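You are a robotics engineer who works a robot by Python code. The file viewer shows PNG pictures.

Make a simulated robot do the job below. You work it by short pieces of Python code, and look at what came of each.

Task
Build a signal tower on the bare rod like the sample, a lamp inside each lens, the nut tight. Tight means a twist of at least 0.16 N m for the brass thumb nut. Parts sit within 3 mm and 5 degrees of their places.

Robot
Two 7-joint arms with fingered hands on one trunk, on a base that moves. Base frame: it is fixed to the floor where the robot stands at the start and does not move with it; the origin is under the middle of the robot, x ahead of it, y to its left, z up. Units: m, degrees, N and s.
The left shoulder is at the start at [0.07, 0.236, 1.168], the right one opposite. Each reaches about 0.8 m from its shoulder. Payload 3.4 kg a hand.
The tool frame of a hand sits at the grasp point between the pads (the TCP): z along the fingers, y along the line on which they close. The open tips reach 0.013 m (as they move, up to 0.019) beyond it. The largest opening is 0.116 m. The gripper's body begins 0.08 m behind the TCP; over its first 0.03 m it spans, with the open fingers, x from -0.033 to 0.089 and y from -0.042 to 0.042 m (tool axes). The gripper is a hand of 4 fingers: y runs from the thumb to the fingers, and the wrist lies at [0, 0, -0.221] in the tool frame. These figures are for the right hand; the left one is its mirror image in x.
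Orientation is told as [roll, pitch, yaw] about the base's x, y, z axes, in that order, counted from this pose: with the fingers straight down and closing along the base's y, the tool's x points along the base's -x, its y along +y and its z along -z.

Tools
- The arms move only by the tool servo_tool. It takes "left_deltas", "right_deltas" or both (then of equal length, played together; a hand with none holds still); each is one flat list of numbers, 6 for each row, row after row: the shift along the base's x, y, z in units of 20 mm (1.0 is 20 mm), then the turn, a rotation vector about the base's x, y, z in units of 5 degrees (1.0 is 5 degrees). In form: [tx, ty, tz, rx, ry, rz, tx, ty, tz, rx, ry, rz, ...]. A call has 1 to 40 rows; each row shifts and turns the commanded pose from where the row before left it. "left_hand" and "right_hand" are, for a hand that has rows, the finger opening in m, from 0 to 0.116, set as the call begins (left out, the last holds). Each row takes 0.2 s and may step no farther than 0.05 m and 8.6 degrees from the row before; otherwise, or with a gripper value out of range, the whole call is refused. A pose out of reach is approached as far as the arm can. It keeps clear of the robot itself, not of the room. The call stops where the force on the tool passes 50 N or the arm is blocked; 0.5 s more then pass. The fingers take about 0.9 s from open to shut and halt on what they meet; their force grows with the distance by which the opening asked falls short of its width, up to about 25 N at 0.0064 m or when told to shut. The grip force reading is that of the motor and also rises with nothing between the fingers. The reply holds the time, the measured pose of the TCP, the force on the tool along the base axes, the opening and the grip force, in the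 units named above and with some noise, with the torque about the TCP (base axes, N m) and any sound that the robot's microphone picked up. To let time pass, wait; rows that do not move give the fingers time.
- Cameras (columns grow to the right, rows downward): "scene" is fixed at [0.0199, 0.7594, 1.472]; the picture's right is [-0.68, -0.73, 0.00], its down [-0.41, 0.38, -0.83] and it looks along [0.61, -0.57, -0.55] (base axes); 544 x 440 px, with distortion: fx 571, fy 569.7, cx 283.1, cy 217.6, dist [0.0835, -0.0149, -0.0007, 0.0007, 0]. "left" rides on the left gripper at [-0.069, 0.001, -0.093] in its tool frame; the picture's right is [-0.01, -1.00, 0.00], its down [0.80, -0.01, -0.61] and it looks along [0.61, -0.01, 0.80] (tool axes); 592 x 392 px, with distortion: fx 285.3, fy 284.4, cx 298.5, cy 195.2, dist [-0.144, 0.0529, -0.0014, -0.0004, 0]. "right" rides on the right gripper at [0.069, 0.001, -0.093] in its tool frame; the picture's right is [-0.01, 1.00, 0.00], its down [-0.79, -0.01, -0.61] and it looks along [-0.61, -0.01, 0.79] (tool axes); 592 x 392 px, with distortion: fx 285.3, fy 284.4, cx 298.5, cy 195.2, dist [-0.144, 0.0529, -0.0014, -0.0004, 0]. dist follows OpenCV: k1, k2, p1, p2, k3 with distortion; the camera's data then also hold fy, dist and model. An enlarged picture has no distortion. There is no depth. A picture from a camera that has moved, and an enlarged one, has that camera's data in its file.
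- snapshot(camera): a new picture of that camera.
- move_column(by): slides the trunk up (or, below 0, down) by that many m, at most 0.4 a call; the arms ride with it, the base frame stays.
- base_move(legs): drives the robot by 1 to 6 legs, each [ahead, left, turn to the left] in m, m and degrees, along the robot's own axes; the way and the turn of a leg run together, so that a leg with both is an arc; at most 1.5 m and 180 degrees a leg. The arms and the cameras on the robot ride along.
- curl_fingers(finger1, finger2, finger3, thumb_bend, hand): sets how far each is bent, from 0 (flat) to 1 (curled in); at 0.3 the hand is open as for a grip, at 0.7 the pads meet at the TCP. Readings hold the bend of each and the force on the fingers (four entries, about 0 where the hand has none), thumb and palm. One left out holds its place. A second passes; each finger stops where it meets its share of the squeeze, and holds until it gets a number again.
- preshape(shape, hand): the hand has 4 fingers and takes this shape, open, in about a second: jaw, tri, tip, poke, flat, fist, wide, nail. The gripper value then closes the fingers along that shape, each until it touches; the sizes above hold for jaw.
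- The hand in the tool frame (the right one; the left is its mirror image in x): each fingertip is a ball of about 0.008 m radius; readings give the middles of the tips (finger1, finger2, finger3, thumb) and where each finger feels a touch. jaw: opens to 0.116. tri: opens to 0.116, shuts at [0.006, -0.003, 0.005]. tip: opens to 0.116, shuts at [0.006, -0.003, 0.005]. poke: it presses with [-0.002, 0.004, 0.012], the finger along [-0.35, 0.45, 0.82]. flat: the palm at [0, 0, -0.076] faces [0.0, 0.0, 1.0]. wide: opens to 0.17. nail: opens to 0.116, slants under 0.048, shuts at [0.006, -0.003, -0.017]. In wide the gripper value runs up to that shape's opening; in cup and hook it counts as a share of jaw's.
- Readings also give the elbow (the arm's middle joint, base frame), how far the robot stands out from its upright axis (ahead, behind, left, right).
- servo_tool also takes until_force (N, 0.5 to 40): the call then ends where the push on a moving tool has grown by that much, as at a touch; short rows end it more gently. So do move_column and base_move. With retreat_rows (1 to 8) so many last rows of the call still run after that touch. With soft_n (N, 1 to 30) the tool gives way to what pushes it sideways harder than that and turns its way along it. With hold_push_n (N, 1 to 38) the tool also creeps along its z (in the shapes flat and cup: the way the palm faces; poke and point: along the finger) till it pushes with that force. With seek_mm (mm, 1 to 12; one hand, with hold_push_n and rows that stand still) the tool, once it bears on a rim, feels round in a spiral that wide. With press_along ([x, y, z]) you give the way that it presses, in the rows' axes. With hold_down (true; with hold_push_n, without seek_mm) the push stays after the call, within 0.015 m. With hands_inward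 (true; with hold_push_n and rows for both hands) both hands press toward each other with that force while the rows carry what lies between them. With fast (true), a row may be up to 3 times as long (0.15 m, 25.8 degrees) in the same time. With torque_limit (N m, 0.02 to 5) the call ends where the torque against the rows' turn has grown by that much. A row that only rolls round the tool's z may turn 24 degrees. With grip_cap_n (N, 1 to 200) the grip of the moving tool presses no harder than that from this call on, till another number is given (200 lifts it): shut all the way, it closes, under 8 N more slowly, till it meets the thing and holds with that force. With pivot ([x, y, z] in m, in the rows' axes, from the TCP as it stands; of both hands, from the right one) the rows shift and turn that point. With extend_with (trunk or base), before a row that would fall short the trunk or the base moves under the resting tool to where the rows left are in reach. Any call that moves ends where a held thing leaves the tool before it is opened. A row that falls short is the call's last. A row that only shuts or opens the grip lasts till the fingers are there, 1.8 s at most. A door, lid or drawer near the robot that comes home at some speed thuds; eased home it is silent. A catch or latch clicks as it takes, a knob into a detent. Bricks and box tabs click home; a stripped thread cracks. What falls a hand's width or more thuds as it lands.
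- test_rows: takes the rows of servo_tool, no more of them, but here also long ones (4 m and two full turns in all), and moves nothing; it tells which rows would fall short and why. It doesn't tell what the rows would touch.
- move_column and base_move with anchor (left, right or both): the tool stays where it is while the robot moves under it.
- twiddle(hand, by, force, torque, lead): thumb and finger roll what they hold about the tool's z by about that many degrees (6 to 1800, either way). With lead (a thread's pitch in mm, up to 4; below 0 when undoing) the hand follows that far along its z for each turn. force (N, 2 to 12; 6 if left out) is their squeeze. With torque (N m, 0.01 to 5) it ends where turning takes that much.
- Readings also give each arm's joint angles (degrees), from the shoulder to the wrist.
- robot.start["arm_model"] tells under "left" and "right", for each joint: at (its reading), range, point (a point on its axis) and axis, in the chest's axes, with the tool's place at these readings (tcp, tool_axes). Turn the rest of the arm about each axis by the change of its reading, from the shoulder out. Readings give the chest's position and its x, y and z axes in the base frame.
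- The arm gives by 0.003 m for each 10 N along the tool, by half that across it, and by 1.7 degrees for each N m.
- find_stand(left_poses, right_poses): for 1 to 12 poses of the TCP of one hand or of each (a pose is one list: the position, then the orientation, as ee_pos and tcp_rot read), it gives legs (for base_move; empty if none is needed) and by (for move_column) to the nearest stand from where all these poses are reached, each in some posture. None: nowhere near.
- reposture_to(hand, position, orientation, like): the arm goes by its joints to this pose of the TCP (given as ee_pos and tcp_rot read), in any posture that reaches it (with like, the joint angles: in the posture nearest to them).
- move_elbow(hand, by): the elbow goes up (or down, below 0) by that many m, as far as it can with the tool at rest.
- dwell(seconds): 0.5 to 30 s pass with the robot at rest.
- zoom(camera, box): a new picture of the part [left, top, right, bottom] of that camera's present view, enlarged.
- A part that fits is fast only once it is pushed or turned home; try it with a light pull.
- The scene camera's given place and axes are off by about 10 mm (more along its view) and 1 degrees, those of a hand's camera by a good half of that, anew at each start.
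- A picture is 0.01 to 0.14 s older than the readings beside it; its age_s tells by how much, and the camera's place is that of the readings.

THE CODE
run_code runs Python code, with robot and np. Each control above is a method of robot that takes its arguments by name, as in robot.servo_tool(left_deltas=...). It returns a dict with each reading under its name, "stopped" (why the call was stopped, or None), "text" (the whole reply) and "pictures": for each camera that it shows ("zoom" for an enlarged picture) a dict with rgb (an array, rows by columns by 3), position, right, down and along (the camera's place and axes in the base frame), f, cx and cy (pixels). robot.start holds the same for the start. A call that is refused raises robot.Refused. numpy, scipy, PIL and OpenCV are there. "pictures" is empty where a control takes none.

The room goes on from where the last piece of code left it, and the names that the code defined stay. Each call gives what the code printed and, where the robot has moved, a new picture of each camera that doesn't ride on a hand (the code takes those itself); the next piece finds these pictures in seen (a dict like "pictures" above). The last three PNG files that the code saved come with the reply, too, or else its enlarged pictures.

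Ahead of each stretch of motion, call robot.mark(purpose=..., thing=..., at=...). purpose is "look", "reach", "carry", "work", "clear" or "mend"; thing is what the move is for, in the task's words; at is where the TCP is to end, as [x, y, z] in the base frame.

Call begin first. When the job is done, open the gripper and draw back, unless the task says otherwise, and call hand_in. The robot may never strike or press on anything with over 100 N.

Request:
begin()

```text
The code runs in /workdir/runs/start0.
time_s: 0.0
left_ee_pos: [0.3398, 0.2335, 1.202]
left_tcp_rot: [-0.1, 0.2, -0.1]
left_wrist_force: [-0.6, 0.8, -0.2]
left_wrist_torque: [-0.03, 0.01, -0.01]
left_width: 0.1161
left_finger_force: 0.1
left_shape: jaw
left_bend: [0.3, 0.3, 0.3, 0.3]
left_finger forces: [0.1, 0.0, 0.0, 0.0, 0.0, 0.0]
left_fingertips: [[-0.0192, 0.0664, 0.0049], [0.0191, 0.0666, 0.0047], [0.0185, -0.0656, 0.005], [-0.0191, -0.0663, 0.0049]]
left_joint angles: [-1.9, 134.6, 36.7, 112.4, -36.5, 95.7, -48.5]
left_elbow: [0.0981, 0.4171, 1.3758]
right_ee_pos: [0.5432, -0.1691, 1.1786]
right_tcp_rot: [0.1, 0.1, 0.0]
right_wrist_force: [0.0, 0.2, -0.1]
right_wrist_torque: [0.01, -0.05, 0.01]
right_width: 0.1159
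right_finger_force: 0.0
right_shape: jaw
right_bend: [0.3, 0.3, 0.3, 0.3]
right_finger forces: [0.0, 0.1, 0.1, 0.0, 0.0, 0.1]
right_fingertips: [[0.0197, 0.0661, 0.0048], [-0.0191, 0.0657, 0.005], [-0.0192, -0.0653, 0.0055], [0.0194, -0.0657, 0.0044]]
right_joint angles: [113.4, 24.1, -84.5, 59.8, -78.2, 113.4, 129.2]
right_elbow: [0.3091, -0.3228, 1.2774]
trunk travel left (down, up): [-0.675, 0.265]
robot x, y, heading: [0.0016, 0.0015, 0.0]
stands out: [0.594, 0.263, 0.497, 0.389]
chest position: [0.0023, 0.0008, 1.1683]
chest axes: [[1.0, 0.0, -0.0025], [0.0, 1.0, -0.0004], [0.0025, 0.0004, 1.0]]
at 0 s; pictures: scene
```

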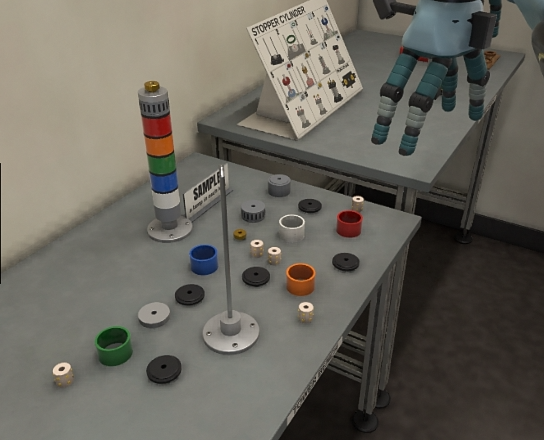

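```python
from PIL import Image
import cv2, json
print(robot.start.keys())
for k,v in robot.start['pictures'].items():
    print(k, {a:b for a,b in v.items() if a!='rgb'})
def save(p,name,s=1):
    im=Image.fromarray(p['rgb'] if isinstance(p,dict) else p)
    if s!=1: im=im.resize((int(im.width*s),int(im.height*s)),Image.LANCZOS)
    im.save(name)
z=robot.zoom(camera='scene',box=[110,70,240,250]); print(z['text']); zs=z['pictures']['zoom']; save(zs,'z_sample.png')
print({a:b for a,b in zs.items() if a!='rgb'}, zs['rgb'].shape)
L=robot.snapshot(camera='left'); R=robot.snapshot(camera='right')
print(L['text'])
save(L['pictures']['left'],'l.png',1.5); save(R['pictures']['right'],'r.png',1.5)
print(robot.start['arm_model'])
```

```text
dict_keys(['stopped', 'text', 'time_s', 'left_ee_pos', 'left_tcp_rot', 'left_wrist_force', 'left_wrist_torque', 'left_width', 'left_finger_force', 'left_shape', 'left_bend', 'left_finger forces', 'left_fingertips', 'left_joint angles', 'left_elbow', 'right_ee_pos', 'right_tcp_rot', 'right_wrist_force', 'right_wrist_torque', 'right_width', 'right_finger_force', 'right_shape', 'right_bend', 'right_finger forces', 'right_fingertips', 'right_joint angles', 'right_elbow', 'trunk travel left (down, up)', 'robot x, y, heading', 'stands out', 'chest position', 'chest axes', 'pictures', 'arm_model'])
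scene {'position': array([0.0199, 0.7594, 1.472 ]), 'right': array([-0.6809, -0.7324,  0.    ]), 'down': array([-0.4055,  0.377 , -0.8327]), 'along': array([ 0.6099, -0.567 , -0.5537]), 'f': 571.0, 'cx': 283.1, 'cy': 217.6, 'fy': 569.7, 'dist': array([ 0.0835, -0.0149, -0.0007,  0.0007,  0.    ]), 'model': 'radial', 'age_s': 0.023}
right {'position': array([ 0.4754, -0.1667,  1.2703]), 'right': array([ 8.5e-03,  1.0e+00, -4.0e-04]), 'down': array([ 0.7951, -0.0065,  0.6063]), 'along': array([ 0.6063, -0.0055, -0.7952]), 'f': 285.3, 'cx': 298.5, 'cy': 195.2, 'fy': 284.4, 'dist': array([-0.144 ,  0.0529, -0.0014, -0.0004,  0.    ]), 'model': 'radial', 'age_s': 0.031}
left {'position': array([0.4097, 0.2345, 1.295 ]), 'right': array([ 8.6e-03, -1.0e+00,  9.0e-04]), 'down': array([-0.7944, -0.0063,  0.6073]), 'along': array([-0.6073, -0.0059, -0.7944]), 'f': 285.3, 'cx': 298.5, 'cy': 195.2, 'fy': 284.4, 'dist': array([-0.144 ,  0.0529, -0.0014, -0.0004,  0.    ]), 'model': 'radial', 'age_s': 0.031}
2.46 times; it has an f, cx and cy of its own
{'position': array([0.0199, 0.7594, 1.472 ]), 'right': array([-0.6809, -0.7324,  0.    ]), 'down': array([-0.4055,  0.377 , -0.8327]), 'along': array([ 0.6099, -0.567 , -0.5537]), 'f': 1405.4, 'cx': 536.1, 'cy': 361.7, 'age_s': 0.023} (442, 544, 3)
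taken
{'left': {'at': [-1.9, 134.58, 36.65, 112.41, -36.49, 95.73, -48.53], 'range': [[-66.0, 170.0], [-23.0, 147.0], [-147.0, 147.0], [2.0, 144.0], [-164.0, 164.0], [-115.0, 115.0], [-172.0, 172.0]], 'point': [[0.0671, 0.1687, 0.0003], [0.0671, 0.2356, 0.0003], [0.0689, 0.2941, 0.0579], [0.0964, 0.4184, 0.2038], [0.1782, 0.3687, 0.2367], [0.332, 0.2327, 0.2579], [0.3322, 0.2327, 0.2029]], 'axis': [[0.0, -1.0, -0.0004], [0.9995, 0.0, -0.0307], [-0.0215, -0.7121, -0.7018], [0.5792, 0.5633, -0.5893], [-0.7452, 0.6589, -0.1025], [0.6622, 0.7493, 0.0029], [-0.0039, -0.0004, 1.0]], 'slides': [False, False, False, False, False, False, False], 'tcp': [0.3329, 0.2328, 0.0364], 'tool_axes': [[-1.0, 0.0, -0.0039], [-0.0001, 1.0, 0.0004], [0.0039, 0.0004, -1.0]]}, 'right': {'at': [113.42, 24.09, -84.54, 59.79, -78.21, 113.36, 129.17], 'range': [[-66.0, 170.0], [-23.0, 147.0], [-147.0, 147.0], [2.0, 144.0], [-164.0, 164.0], [-115.0, 115.0], [-172.0, 172.0]], 'point': [[0.0671, -0.1696, 0.0002], [0.0671, -0.2365, 0.0002], [0.1358, -0.27, 0.0301], [0.3056, -0.3222, 0.1071], [0.3904, -0.2891, 0.1514], [0.537, -0.1694, 0.2338], [0.5372, -0.1694, 0.1788]], 'axis': [[0.0, -1.0, -0.0004], [0.3998, 0.0004, -0.9166], [0.8368, -0.4083, 0.3648], [-0.4336, -0.0873, 0.8969], [0.71, 0.5797, 0.3997], [-0.6317, 0.7752, -0.0021], [0.004, 0.0005, -1.0]], 'slides': [False, False, False, False, False, False, False], 'tcp': [0.5378, -0.1693, 0.0124], 'tool_axes': [[-1.0, -0.0002, -0.004], [-0.0002, 1.0, 0.0005], [0.004, 0.0005, -1.0]]}}
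at 0 s; pictures: z_sample.png, l.png, r.png
```

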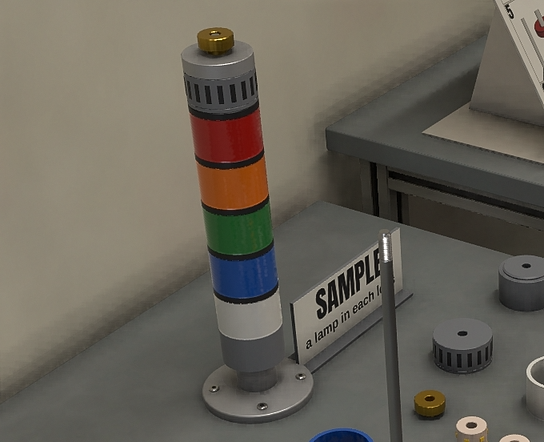

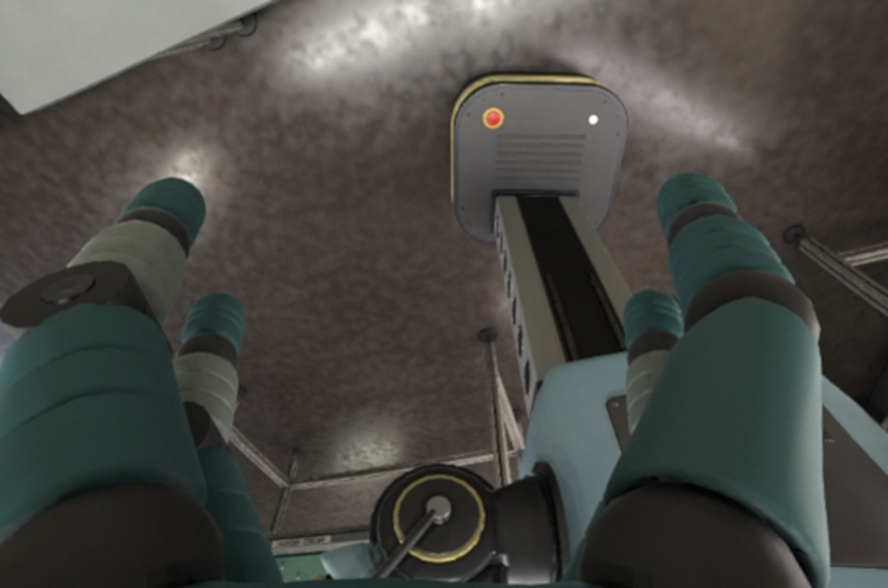

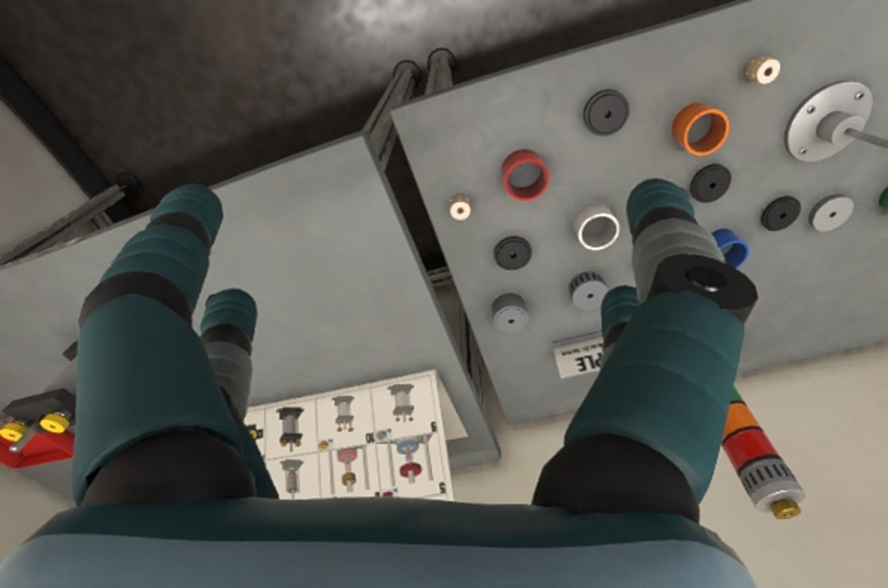

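```python
Z={}
def zoom(cam,box,name=None,s=1):
    z=robot.zoom(camera=cam,box=[float(b) for b in box])['pictures']['zoom']
    if name: save(z,name,s); Z[name]=z
    return z
a=zoom('scene',[110,72,200,145],'a.png',1.7)
b=zoom('scene',[125,172,215,245],'b.png',1.7)
c=zoom('scene',[225,168,325,250],'c.png',1.7)
```

```text
at 0 s; pictures: a.png, b.png, c.png
```

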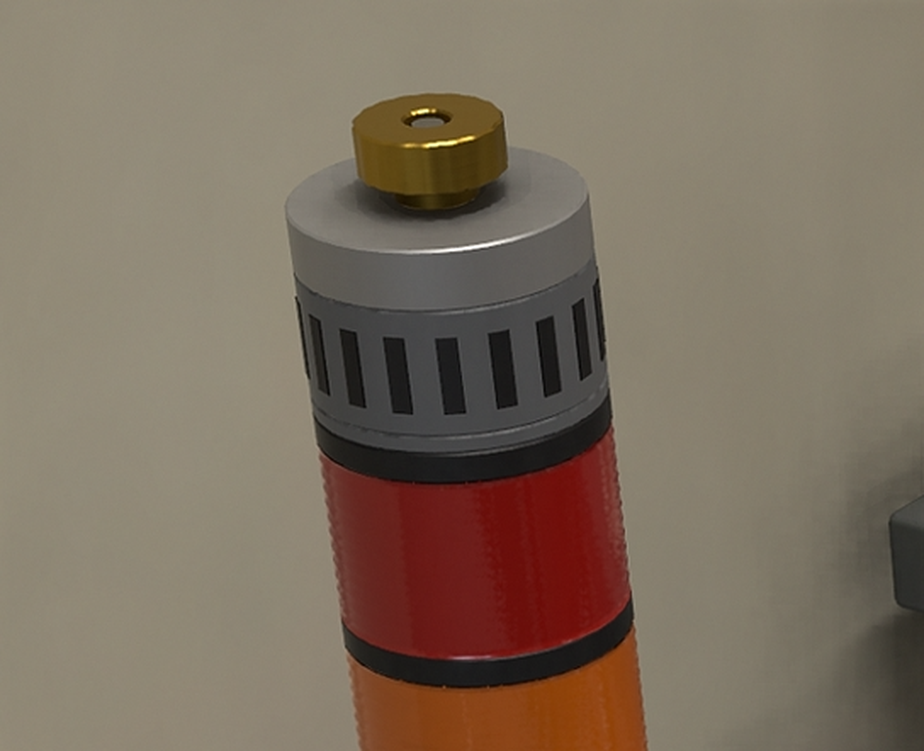

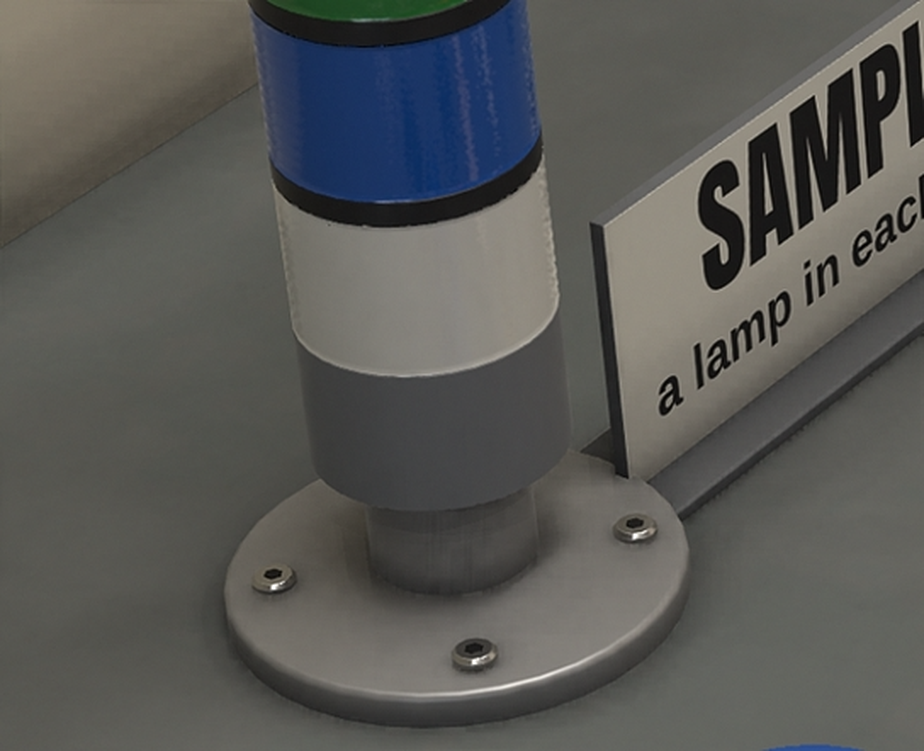

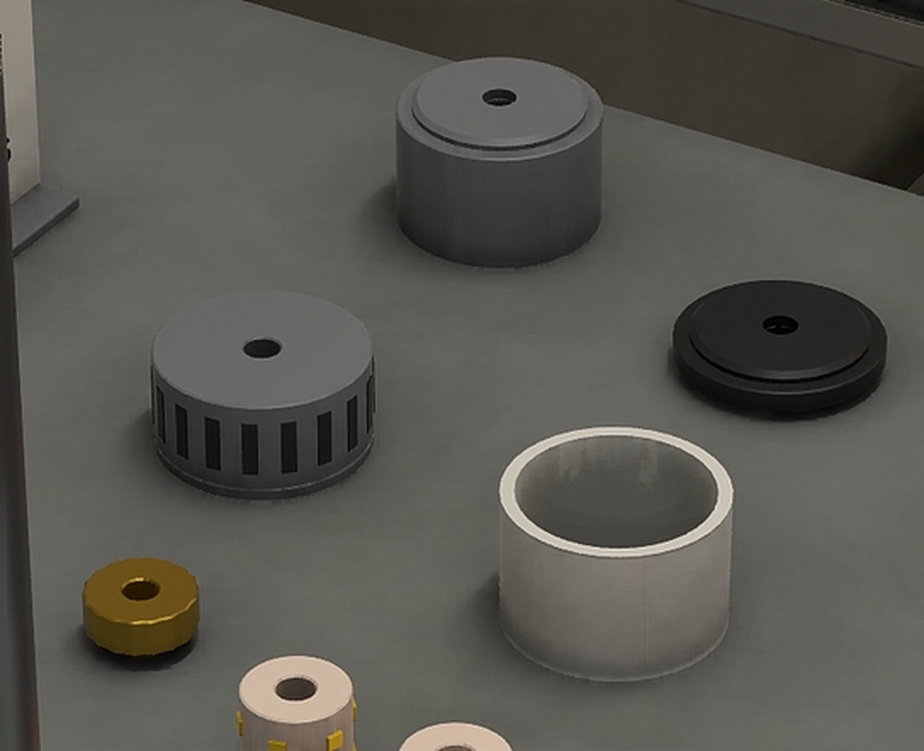

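```python
a=zoom('scene',[285,190,385,275],'d.png',1.7)
b=zoom('scene',[230,235,330,325],'e.png',1.7)
c=zoom('scene',[130,240,230,335],'f.png',1.7)
```

```text
at 0 s; pictures: d.png, e.png, f.png
```

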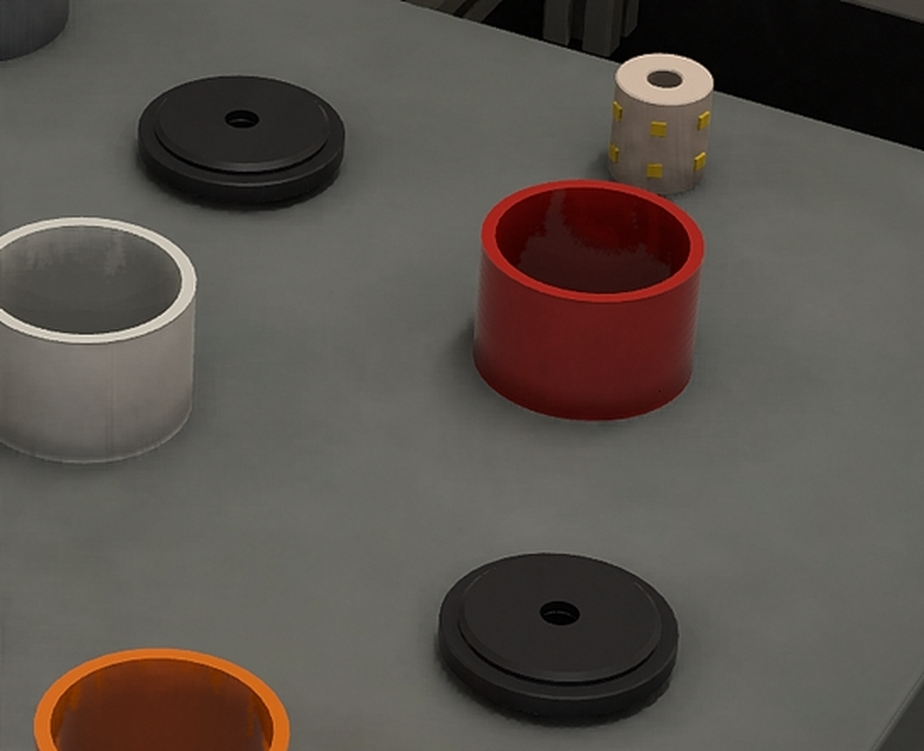

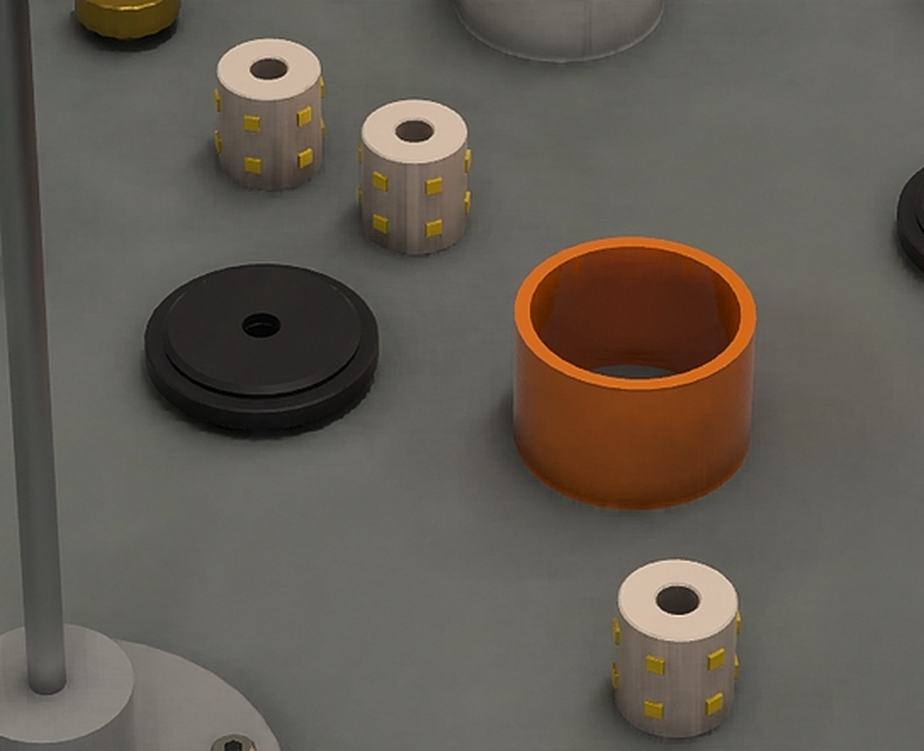

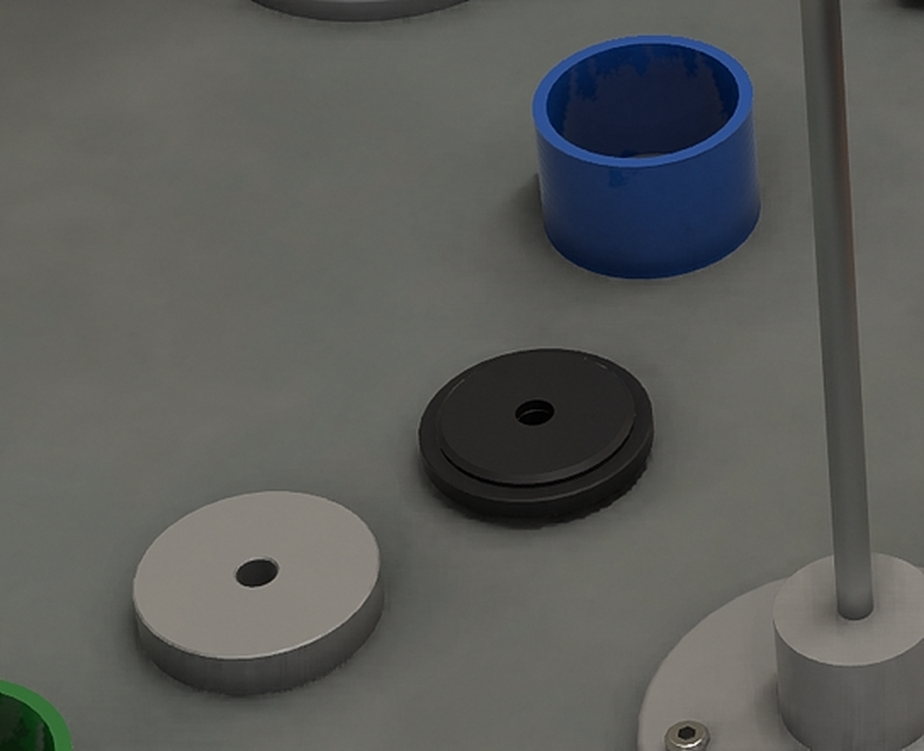

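```python
a=zoom('scene',[40,315,140,395],'g.png',1.7)
b=zoom('scene',[140,295,270,395],'h.png',1.7)
c=zoom('right',[285,40,500,230],'i.png',1.7)
```

```text
at 0 s; pictures: g.png, h.png, i.png
```

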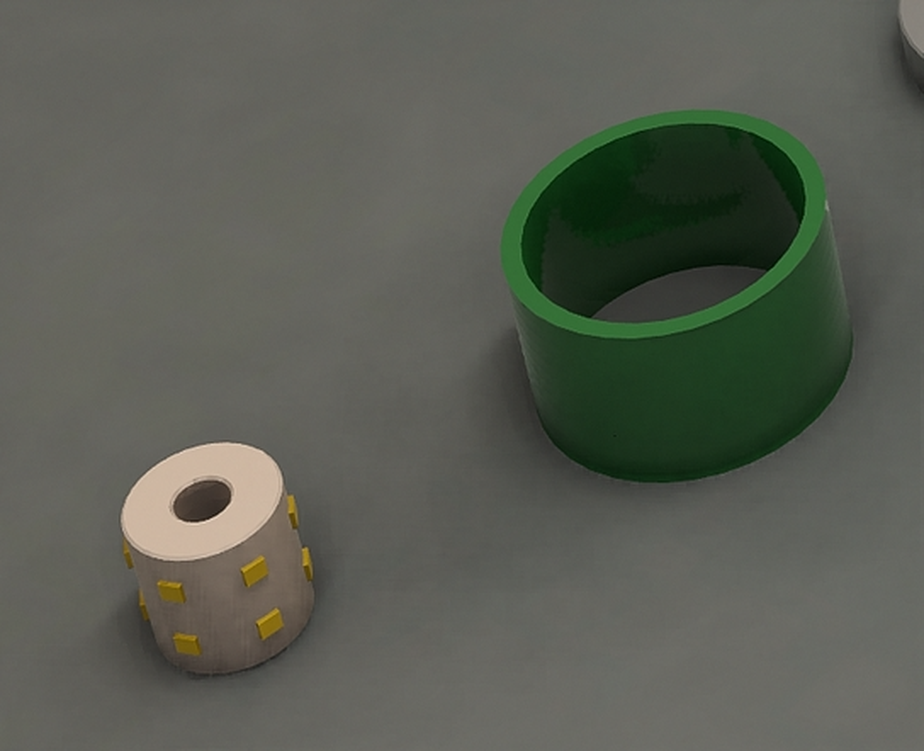

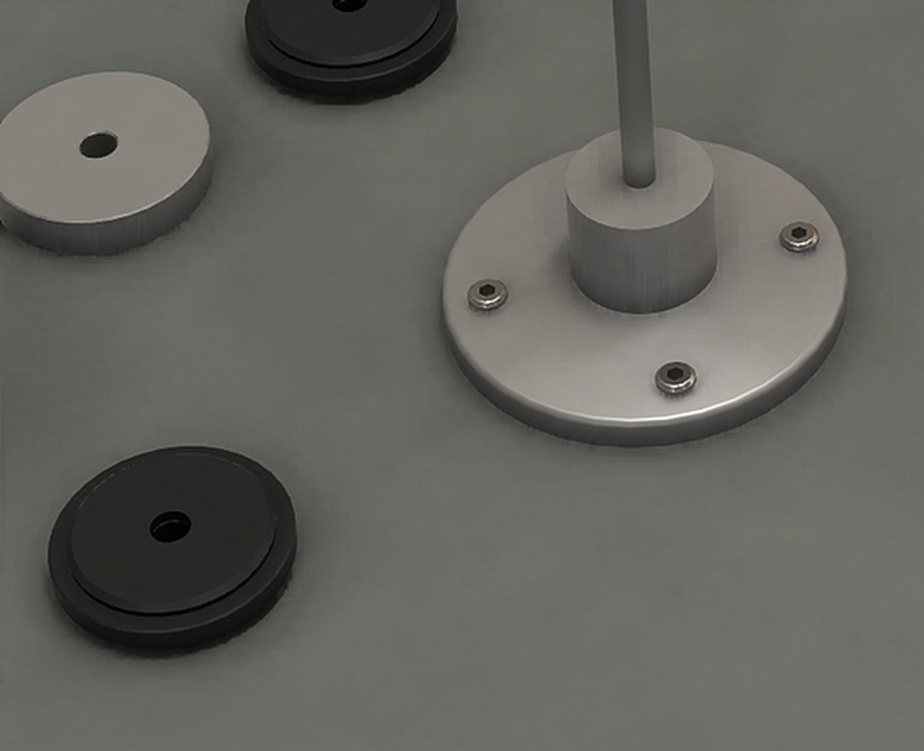

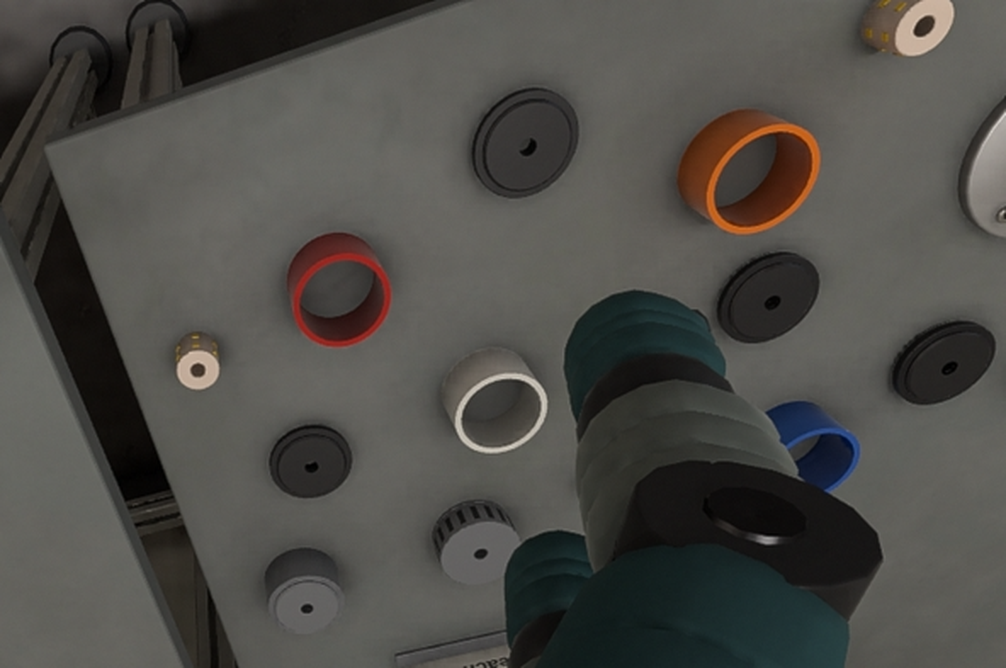

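```python
np.set_printoptions(precision=4,suppress=True,linewidth=160)
def ray(p,u,v,s=1.0):
    u=(u+0.5)/s-0.5; v=(v+0.5)/s-0.5
    fy=p.get('fy',p['f'])
    if 'dist' in p and p['dist'] is not None:
        K=np.array([[p['f'],0,p['cx']],[0,fy,p['cy']],[0,0,1]])
        x,y=cv2.undistortPointsIter(np.array([[[u,v]]],float),K,np.array(p['dist']),None,None,(3,50,1e-9))[0,0]
    else:
        x=(u-p['cx'])/p['f']; y=(v-p['cy'])/fy
    d=x*np.array(p['right'])+y*np.array(p['down'])+np.array(p['along'])
    return np.array(p['position']),d/np.linalg.norm(d)
def tri(rays):
    A=np.zeros((3,3));b=np.zeros(3)
    for o,d in rays:
        M=np.eye(3)-np.outer(d,d);A+=M;b+=M@o
    x=np.linalg.solve(A,b)
    return x,[np.linalg.norm(np.cross(x-o,d)) for o,d in rays]
sc={'base':('c.png',499,97),'disc1':('c.png',780,324),'buzzer':('c.png',262,348),'nut':('c.png',140,589),'white':('c.png',616,492),
'lamp1':('d.png',664,78),'red':('d.png',593,241),'disc2':('d.png',559,613),'lamp2':('e.png',268,68),'lamp3':('e.png',415,130),'disc3':('e.png',261,324),'orange':('e.png',635,313),'lamp4':('e.png',677,599),
'blue':('f.png',642,101),'disc4':('f.png',534,411),'cap':('f.png',257,572),'green':('g.png',664,223),'lamp5':('g.png',202,500),'disc5':('h.png',170,526),'rodbase':('h.png',639,180)}
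rc={'base':(307,608),'disc1':(311,466),'buzzer':(480,553),'white':(501,412),'lamp1':(198,370),'red':(341,299),'disc2':(528,146),'disc3':(772,302),'orange':(763,178),'lamp4':(924,26),'disc4':(949,368)}
for k in rc:
    x,e=tri([ray(Z[sc[k][0]],*sc[k][1:],1.7),ray(Z['i.png'],*rc[k],1.7)])
    print(k,x,np.array(e))
a=zoom('right',[470,20,592,170],'j.png',1.7)
b=zoom('scene',[190,155,260,212],'k.png',1.7)
c=zoom('right',[450,230,580,360],'m.png',1.7)
```

```text
base [ 0.922  -0.0701  0.7682] [0.0053 0.0053]
disc1 [ 0.8155 -0.0728  0.7439] [0.0058 0.0058]
buzzer [0.8792 0.0503 0.7597] [0.0057 0.0057]
white [0.7612 0.0381 0.7687] [0.006 0.006]
lamp1 [ 0.7341 -0.1508  0.7615] [0.0056 0.0056]
red [ 0.6869 -0.0691  0.7689] [0.0061 0.0061]
disc2 [0.6101 0.0275 0.7462] [0.0058 0.0058]
disc3 [0.7003 0.1948 0.7458] [0.006 0.006]
orange [0.6216 0.1469 0.7699] [0.0062 0.0062]
lamp4 [0.5522 0.2021 0.7629] [0.0057 0.0057]
disc4 [0.745  0.3236 0.7459] [0.0062 0.0062]
at 0 s; pictures: j.png, k.png, m.png
```

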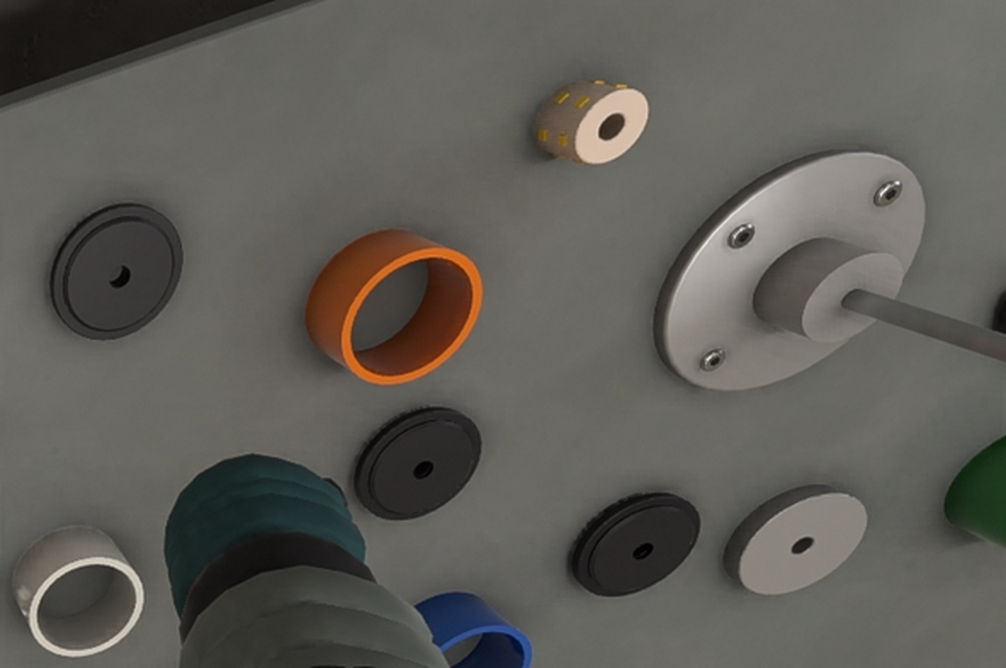

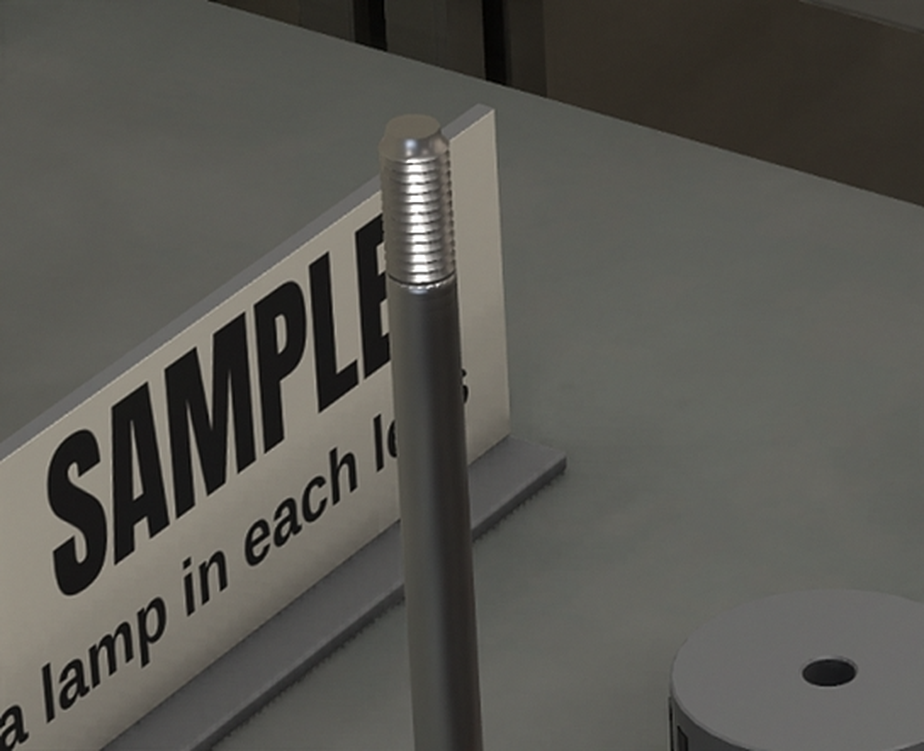

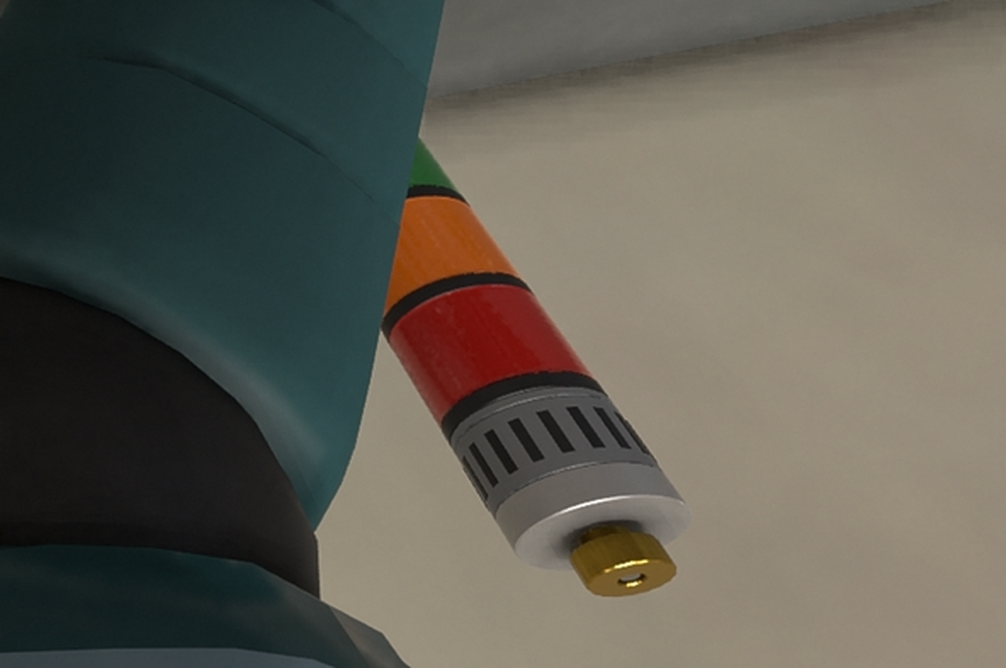

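```python
def onz(r,z):
    o,d=r; return o+d*(z-o[2])/d[2]
S0=robot.start['pictures']['scene']; R0=R['pictures']['right']
for k,(a,b) in {'rodbase':(('h.png',639,180),('j.png',850,299)),'cap':(('f.png',257,572),('j.png',802,545)),'samplenut':(('a.png',427,119),('m.png',630,578)),
   'screwA':(('h.png',798,233),('j.png',741,235)),'screwB':(('h.png',675,373),('j.png',889,191))}.items():
    print(k,tri([ray(Z[a[0]],*a[1:],1.7),ray(Z[b[0]],*b[1:],1.7)]))
H={'base':.768,'disc':.746,'buzzer':.76,'lamp':.762,'nut':.75,'cap':.747,'rodbase':.768}
for k,v in sc.items():
    z=H.get(k.rstrip('12345'),0.769)
    print(k,onz(ray(Z[v[0]],*v[1:],1.7),z))
print('table scene',[onz(ray(S0,*p),0.735) for p in [(421,216),(272,438),(198,153),(0,283)]])
print('table right',[onz(ray(R0,*p,1.5),0.735) for p in [(391,109),(745,2),(508,421),(886,340)]])
print('table2 right',[onz(ray(R0,*p,1.5),0.735) for p in [(362,135),(2,265),(500,458)]])
print('sign',[onz(ray(S0,*p),0.735) for p in [(186,221),(231,194)]], 'sample',onz(ray(S0,170,229),0.74))
a=zoom('scene',[350,0,544,165],'a2.png',1.7)
a=zoom('scene',[260,200,460,440],'b2.png',1.7)
```

```text
rodbase (array([0.6152, 0.3263, 0.7733]), [np.float64(0.0056674817146744084), np.float64(0.005667481714674534)])
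cap (array([0.7423, 0.4032, 0.7458]), [np.float64(0.006110917817428748), np.float64(0.006110917817428599)])
samplenut (array([0.9602, 0.2254, 1.0737]), [np.float64(0.0051561180849291595), np.float64(0.00515611808492947)])
screwA (array([0.5968, 0.2913, 0.7452]), [np.float64(0.006380221441141354), np.float64(0.00638022144114137)])
screwB (array([0.5803, 0.3438, 0.7455]), [np.float64(0.0065852731402386636), np.float64(0.0065852731402385855)])
base [ 0.9306 -0.0734  0.768 ]
disc1 [ 0.8213 -0.0724  0.746 ]
buzzer [0.8874 0.0482 0.76  ]
nut [0.8373 0.1298 0.75  ]
white [0.7692 0.0367 0.769 ]
lamp1 [ 0.7408 -0.1514  0.762 ]
red [ 0.6944 -0.0699  0.769 ]
disc2 [0.6169 0.0274 0.746 ]
lamp2 [0.7688 0.1392 0.762 ]
lamp3 [0.7243 0.1295 0.762 ]
disc3 [0.708  0.1942 0.746 ]
orange [0.63   0.1457 0.769 ]
lamp4 [0.5595 0.2017 0.762 ]
blue [0.8105 0.2466 0.769 ]
disc4 [0.7532 0.323  0.746 ]
cap [0.7494 0.4034 0.747 ]
green [0.721  0.4979 0.769 ]
lamp5 [0.7232 0.5857 0.762 ]
disc5 [0.6298 0.46   0.746 ]
rodbase [0.6268 0.3229 0.768 ]
table scene [array([ 0.6179, -0.235 ,  0.735 ]), array([0.4152, 0.4142, 0.735 ]), array([ 1.2338, -0.0437,  0.735 ]), array([1.039 , 0.5682, 0.735 ])]
table right [array([ 0.6026, -0.2369,  0.735 ]), array([0.482 , 0.1611, 0.735 ]), array([ 1.2211, -0.0482,  0.735 ]), array([1.0065, 0.6733, 0.735 ])]
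table2 right [array([ 0.6336, -0.2757,  0.735 ]), array([ 0.8207, -0.907 ,  0.735 ]), array([ 1.3657, -0.0542,  0.735 ])]
sign [array([0.9737, 0.1784, 0.735 ]), array([0.9975, 0.0272, 0.735 ])] sample [0.9649 0.227  0.74  ]
at 0 s; pictures: a2.png, b2.png
```

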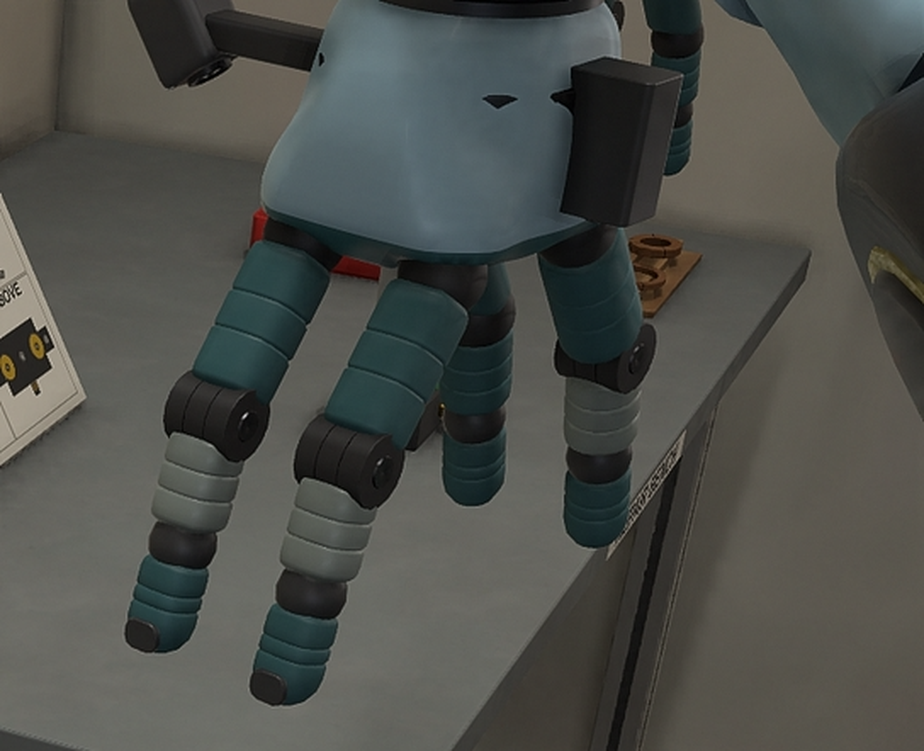

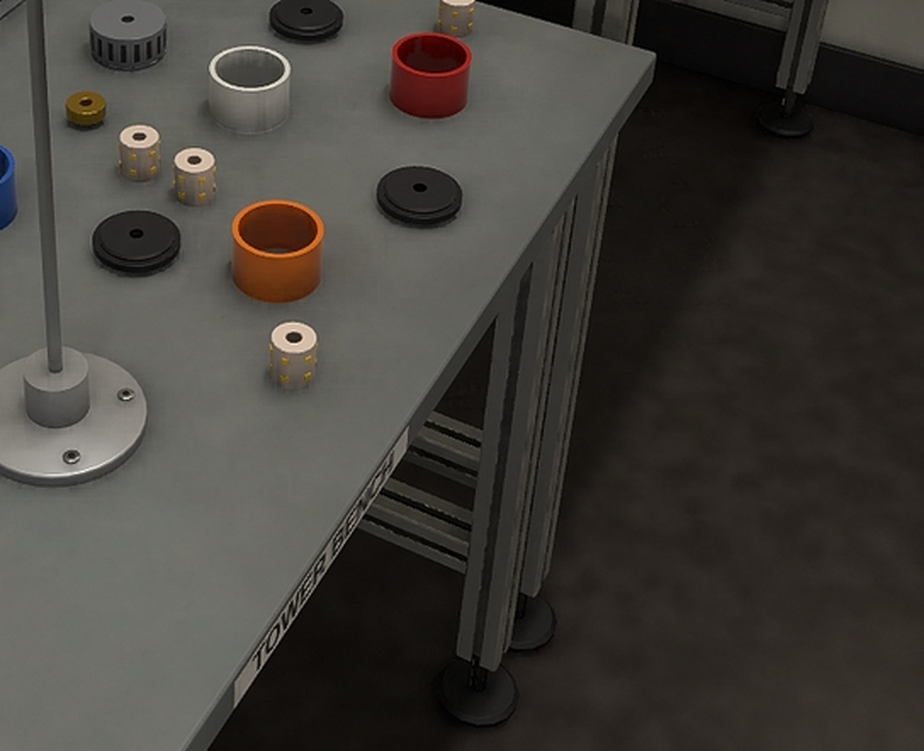

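```python
from scipy.spatial.transform import Rotation as Rot
from scipy.optimize import least_squares
from scipy.ndimage import map_coordinates, gaussian_filter
def axes(p): return np.array([p['right'],p['down'],p['along']],float)   # rows
def orth(M):
    U,_,Vt=np.linalg.svd(M); return U@Vt
def proj(p,X):
    X=np.atleast_2d(X); c=(X-np.array(p['position']))@axes(p).T
    x=c[:,0]/c[:,2]; y=c[:,1]/c[:,2]
    if p.get('dist') is not None:
        k1,k2,p1,p2,k3=p['dist']; r2=x*x+y*y; g=1+k1*r2+k2*r2*r2
        x,y=x*g+2*p1*x*y+p2*(r2+2*x*x), y*g+p1*(r2+2*y*y)+2*p2*x*y
    return np.c_[p['f']*x+p['cx'],p.get('fy',p['f'])*y+p['cy']]
def circ(c,r,n=120,a0=0,a1=360):
    a=np.radians(np.linspace(a0,a1,n,endpoint=(a1-a0)<360)); return np.array(c)+r*np.c_[np.cos(a),np.sin(a),0*a]
def fitcirc(p,c,r,win=(0.002,0.001,0.0006),n=120,ang=None,fixr=False,sig=1.0,sign=0,thr=0.0):
    img=gaussian_filter(p['rgb'].astype(float),(sig,sig,0)); img=np.sqrt(img+8)*16
    c=np.array(c,float); a=np.radians(np.linspace(0,360,n,endpoint=False) if ang is None else ang); e=np.c_[np.cos(a),np.sin(a),0*a]
    for w in win:
        t=np.linspace(-w,w,41); P=c+e[:,None,:]*(r+t)[None,:,None]
        uv=proj(p,P.reshape(-1,3)); ok=((uv[:,0]>2)&(uv[:,0]<img.shape[1]-3)&(uv[:,1]>2)&(uv[:,1]<img.shape[0]-3)).reshape(len(a),-1).all(1)
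        I=np.stack([map_coordinates(img[...,k],[uv[:,1],uv[:,0]],order=1,mode='nearest') for k in range(3)],-1).reshape(len(a),len(t),3)
        G=np.gradient(I,axis=1); g=np.linalg.norm(G,axis=2) if sign==0 else np.maximum(sign*G.sum(2),0)
        g=gaussian_filter(g,(0,1.0)); j=np.clip(g.argmax(1),1,len(t)-2); i=np.arange(len(a))
        den=g[i,j-1]-2*g[i,j]+g[i,j+1]; d=np.where(den<-1e-9,0.5*(g[i,j-1]-g[i,j+1])/np.minimum(den,-1e-9),0).clip(-1,1)
        rr=r+t[j]+d*(t[1]-t[0]); ok&=(g[i,j]>thr*np.median(g[i,j]))&(j>1)&(j<len(t)-2)
        Q=(c+e*rr[:,None])[ok]
        f=lambda x:(np.linalg.norm(Q[:,:2]-x[:2],axis=1)-(r if fixr else x[2]))*1000
        s=least_squares(f,[c[0],c[1],r],loss='cauchy',f_scale=max(0.08,w*120),x_scale=1e-3)
        c=np.array([s.x[0],s.x[1],c[2]]); r=r if fixr else s.x[2]
    res=np.abs(f(s.x))
    return dict(c=c,r=r,Q=Q,inl=float((res<0.25).sum()/len(a)),uv=proj(p,c)[0])
def draw(p,curves,pts=(),s=1.0):
    im=cv2.resize(p['rgb'],None,fx=s,fy=s,interpolation=cv2.INTER_CUBIC)
    for C in curves:
        for u in proj(p,C):
            q=(u+0.5)*s-0.5
            if np.all(np.abs(q)<1e4): cv2.circle(im,(int(round(q[0])),int(round(q[1]))),0 if s<1.2 else 1,(0,255,255),-1)
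    for C in pts:
        for u in proj(p,C):
            q=(u+0.5)*s-0.5
            if np.all(np.abs(q)<1e4): cv2.circle(im,(int(round(q[0])),int(round(q[1]))),0 if s<1.2 else 1,(255,0,255),-1)
    return im
def zoomat(cam,view,X,half):
    u=proj(view,X)[0]; H,W=view['rgb'].shape[:2]; hx=half; hy=half*H/W
    u[0]=np.clip(u[0],hx,W-hx); u[1]=np.clip(u[1],hy,H-hy)
    return zoom(cam,[u[0]-hx,u[1]-hy,u[0]+hx,u[1]+hy])
def sheet(ims,cols,name,s=1):
    h=max(i.shape[0] for i in ims); w=max(i.shape[1] for i in ims); rows=-(-len(ims)//cols)
    M=np.zeros((h*rows,w*cols,3),np.uint8)
    for k,i in enumerate(ims): M[(k//cols)*h:(k//cols)*h+i.shape[0],(k%cols)*w:(k%cols)*w+i.shape[1]]=i
    save(M,name,s)
def kind(k):
    return 'lens' if k in('white','blue','green','orange','red') else k.rstrip('12345')
P0={k:onz(ray(Z[v[0]],*v[1:],1.7),H.get(kind(k),0.769)) for k,v in sc.items()}
FR={'lens':0.0255,'disc':0.0043,'base':0.0043,'buzzer':0.0043,'cap':0.0043,'lamp':0.0120,'nut':0.0038,'rodbase':0.016}
SZ={};SF={};ims=[]
for k in P0:
    z=zoomat('scene',S0,P0[k]-[0,0,0.01],45); SZ[k]=z
    f=fitcirc(z,P0[k],FR[kind(k)],win=(0.0012,0.0008,0.0005),sign={'disc':1,'base':1,'buzzer':1,'cap':1,'lamp':-1,'nut':1}.get(kind(k),0)); SF[k]=f
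    print(k,f['c'],round(f['r'],5),f['inl'])
    u=f['uv'].astype(int); im=draw(z,[circ(f['c'],f['r'],40)],[])
    ims.append(im[max(0,u[1]-100):u[1]+160,max(0,u[0]-130):u[0]+130])
sheet(ims,5,'s.png')
```

```text
base [ 0.9305 -0.0734  0.768 ] 0.00445 0.8833333333333333
disc1 [ 0.8208 -0.0723  0.746 ] 0.00444 0.9083333333333333
buzzer [0.8873 0.0483 0.76  ] 0.00448 0.85
nut [0.8368 0.13   0.75  ] 0.00418 0.7916666666666666
white [0.7697 0.0361 0.769 ] 0.02441 0.8083333333333333
lamp1 [ 0.7402 -0.1513  0.762 ] 0.01319 0.825
red [ 0.6948 -0.0702  0.769 ] 0.02437 0.75
disc2 [0.6169 0.0272 0.746 ] 0.00446 0.95
lamp2 [0.7683 0.1393 0.762 ] 0.01306 0.9666666666666667
lamp3 [0.7239 0.13   0.762 ] 0.01306 0.975
disc3 [0.7076 0.1945 0.746 ] 0.00452 0.9916666666666667
orange [0.6303 0.1452 0.769 ] 0.02443 0.9666666666666667
lamp4 [0.559  0.2018 0.762 ] 0.01307 1.0
blue [0.8109 0.246  0.769 ] 0.02446 0.9166666666666666
disc4 [0.7526 0.3232 0.746 ] 0.00456 1.0
cap [0.7491 0.4037 0.747 ] 0.0046 0.9583333333333334
green [0.7214 0.4976 0.769 ] 0.02463 0.975
lamp5 [0.7231 0.5858 0.762 ] 0.01317 0.9833333333333333
disc5 [0.6295 0.4601 0.746 ] 0.00461 0.9916666666666667
rodbase [0.6265 0.3225 0.768 ] 0.01589 0.4666666666666667
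at 0 s; pictures: s.png
```

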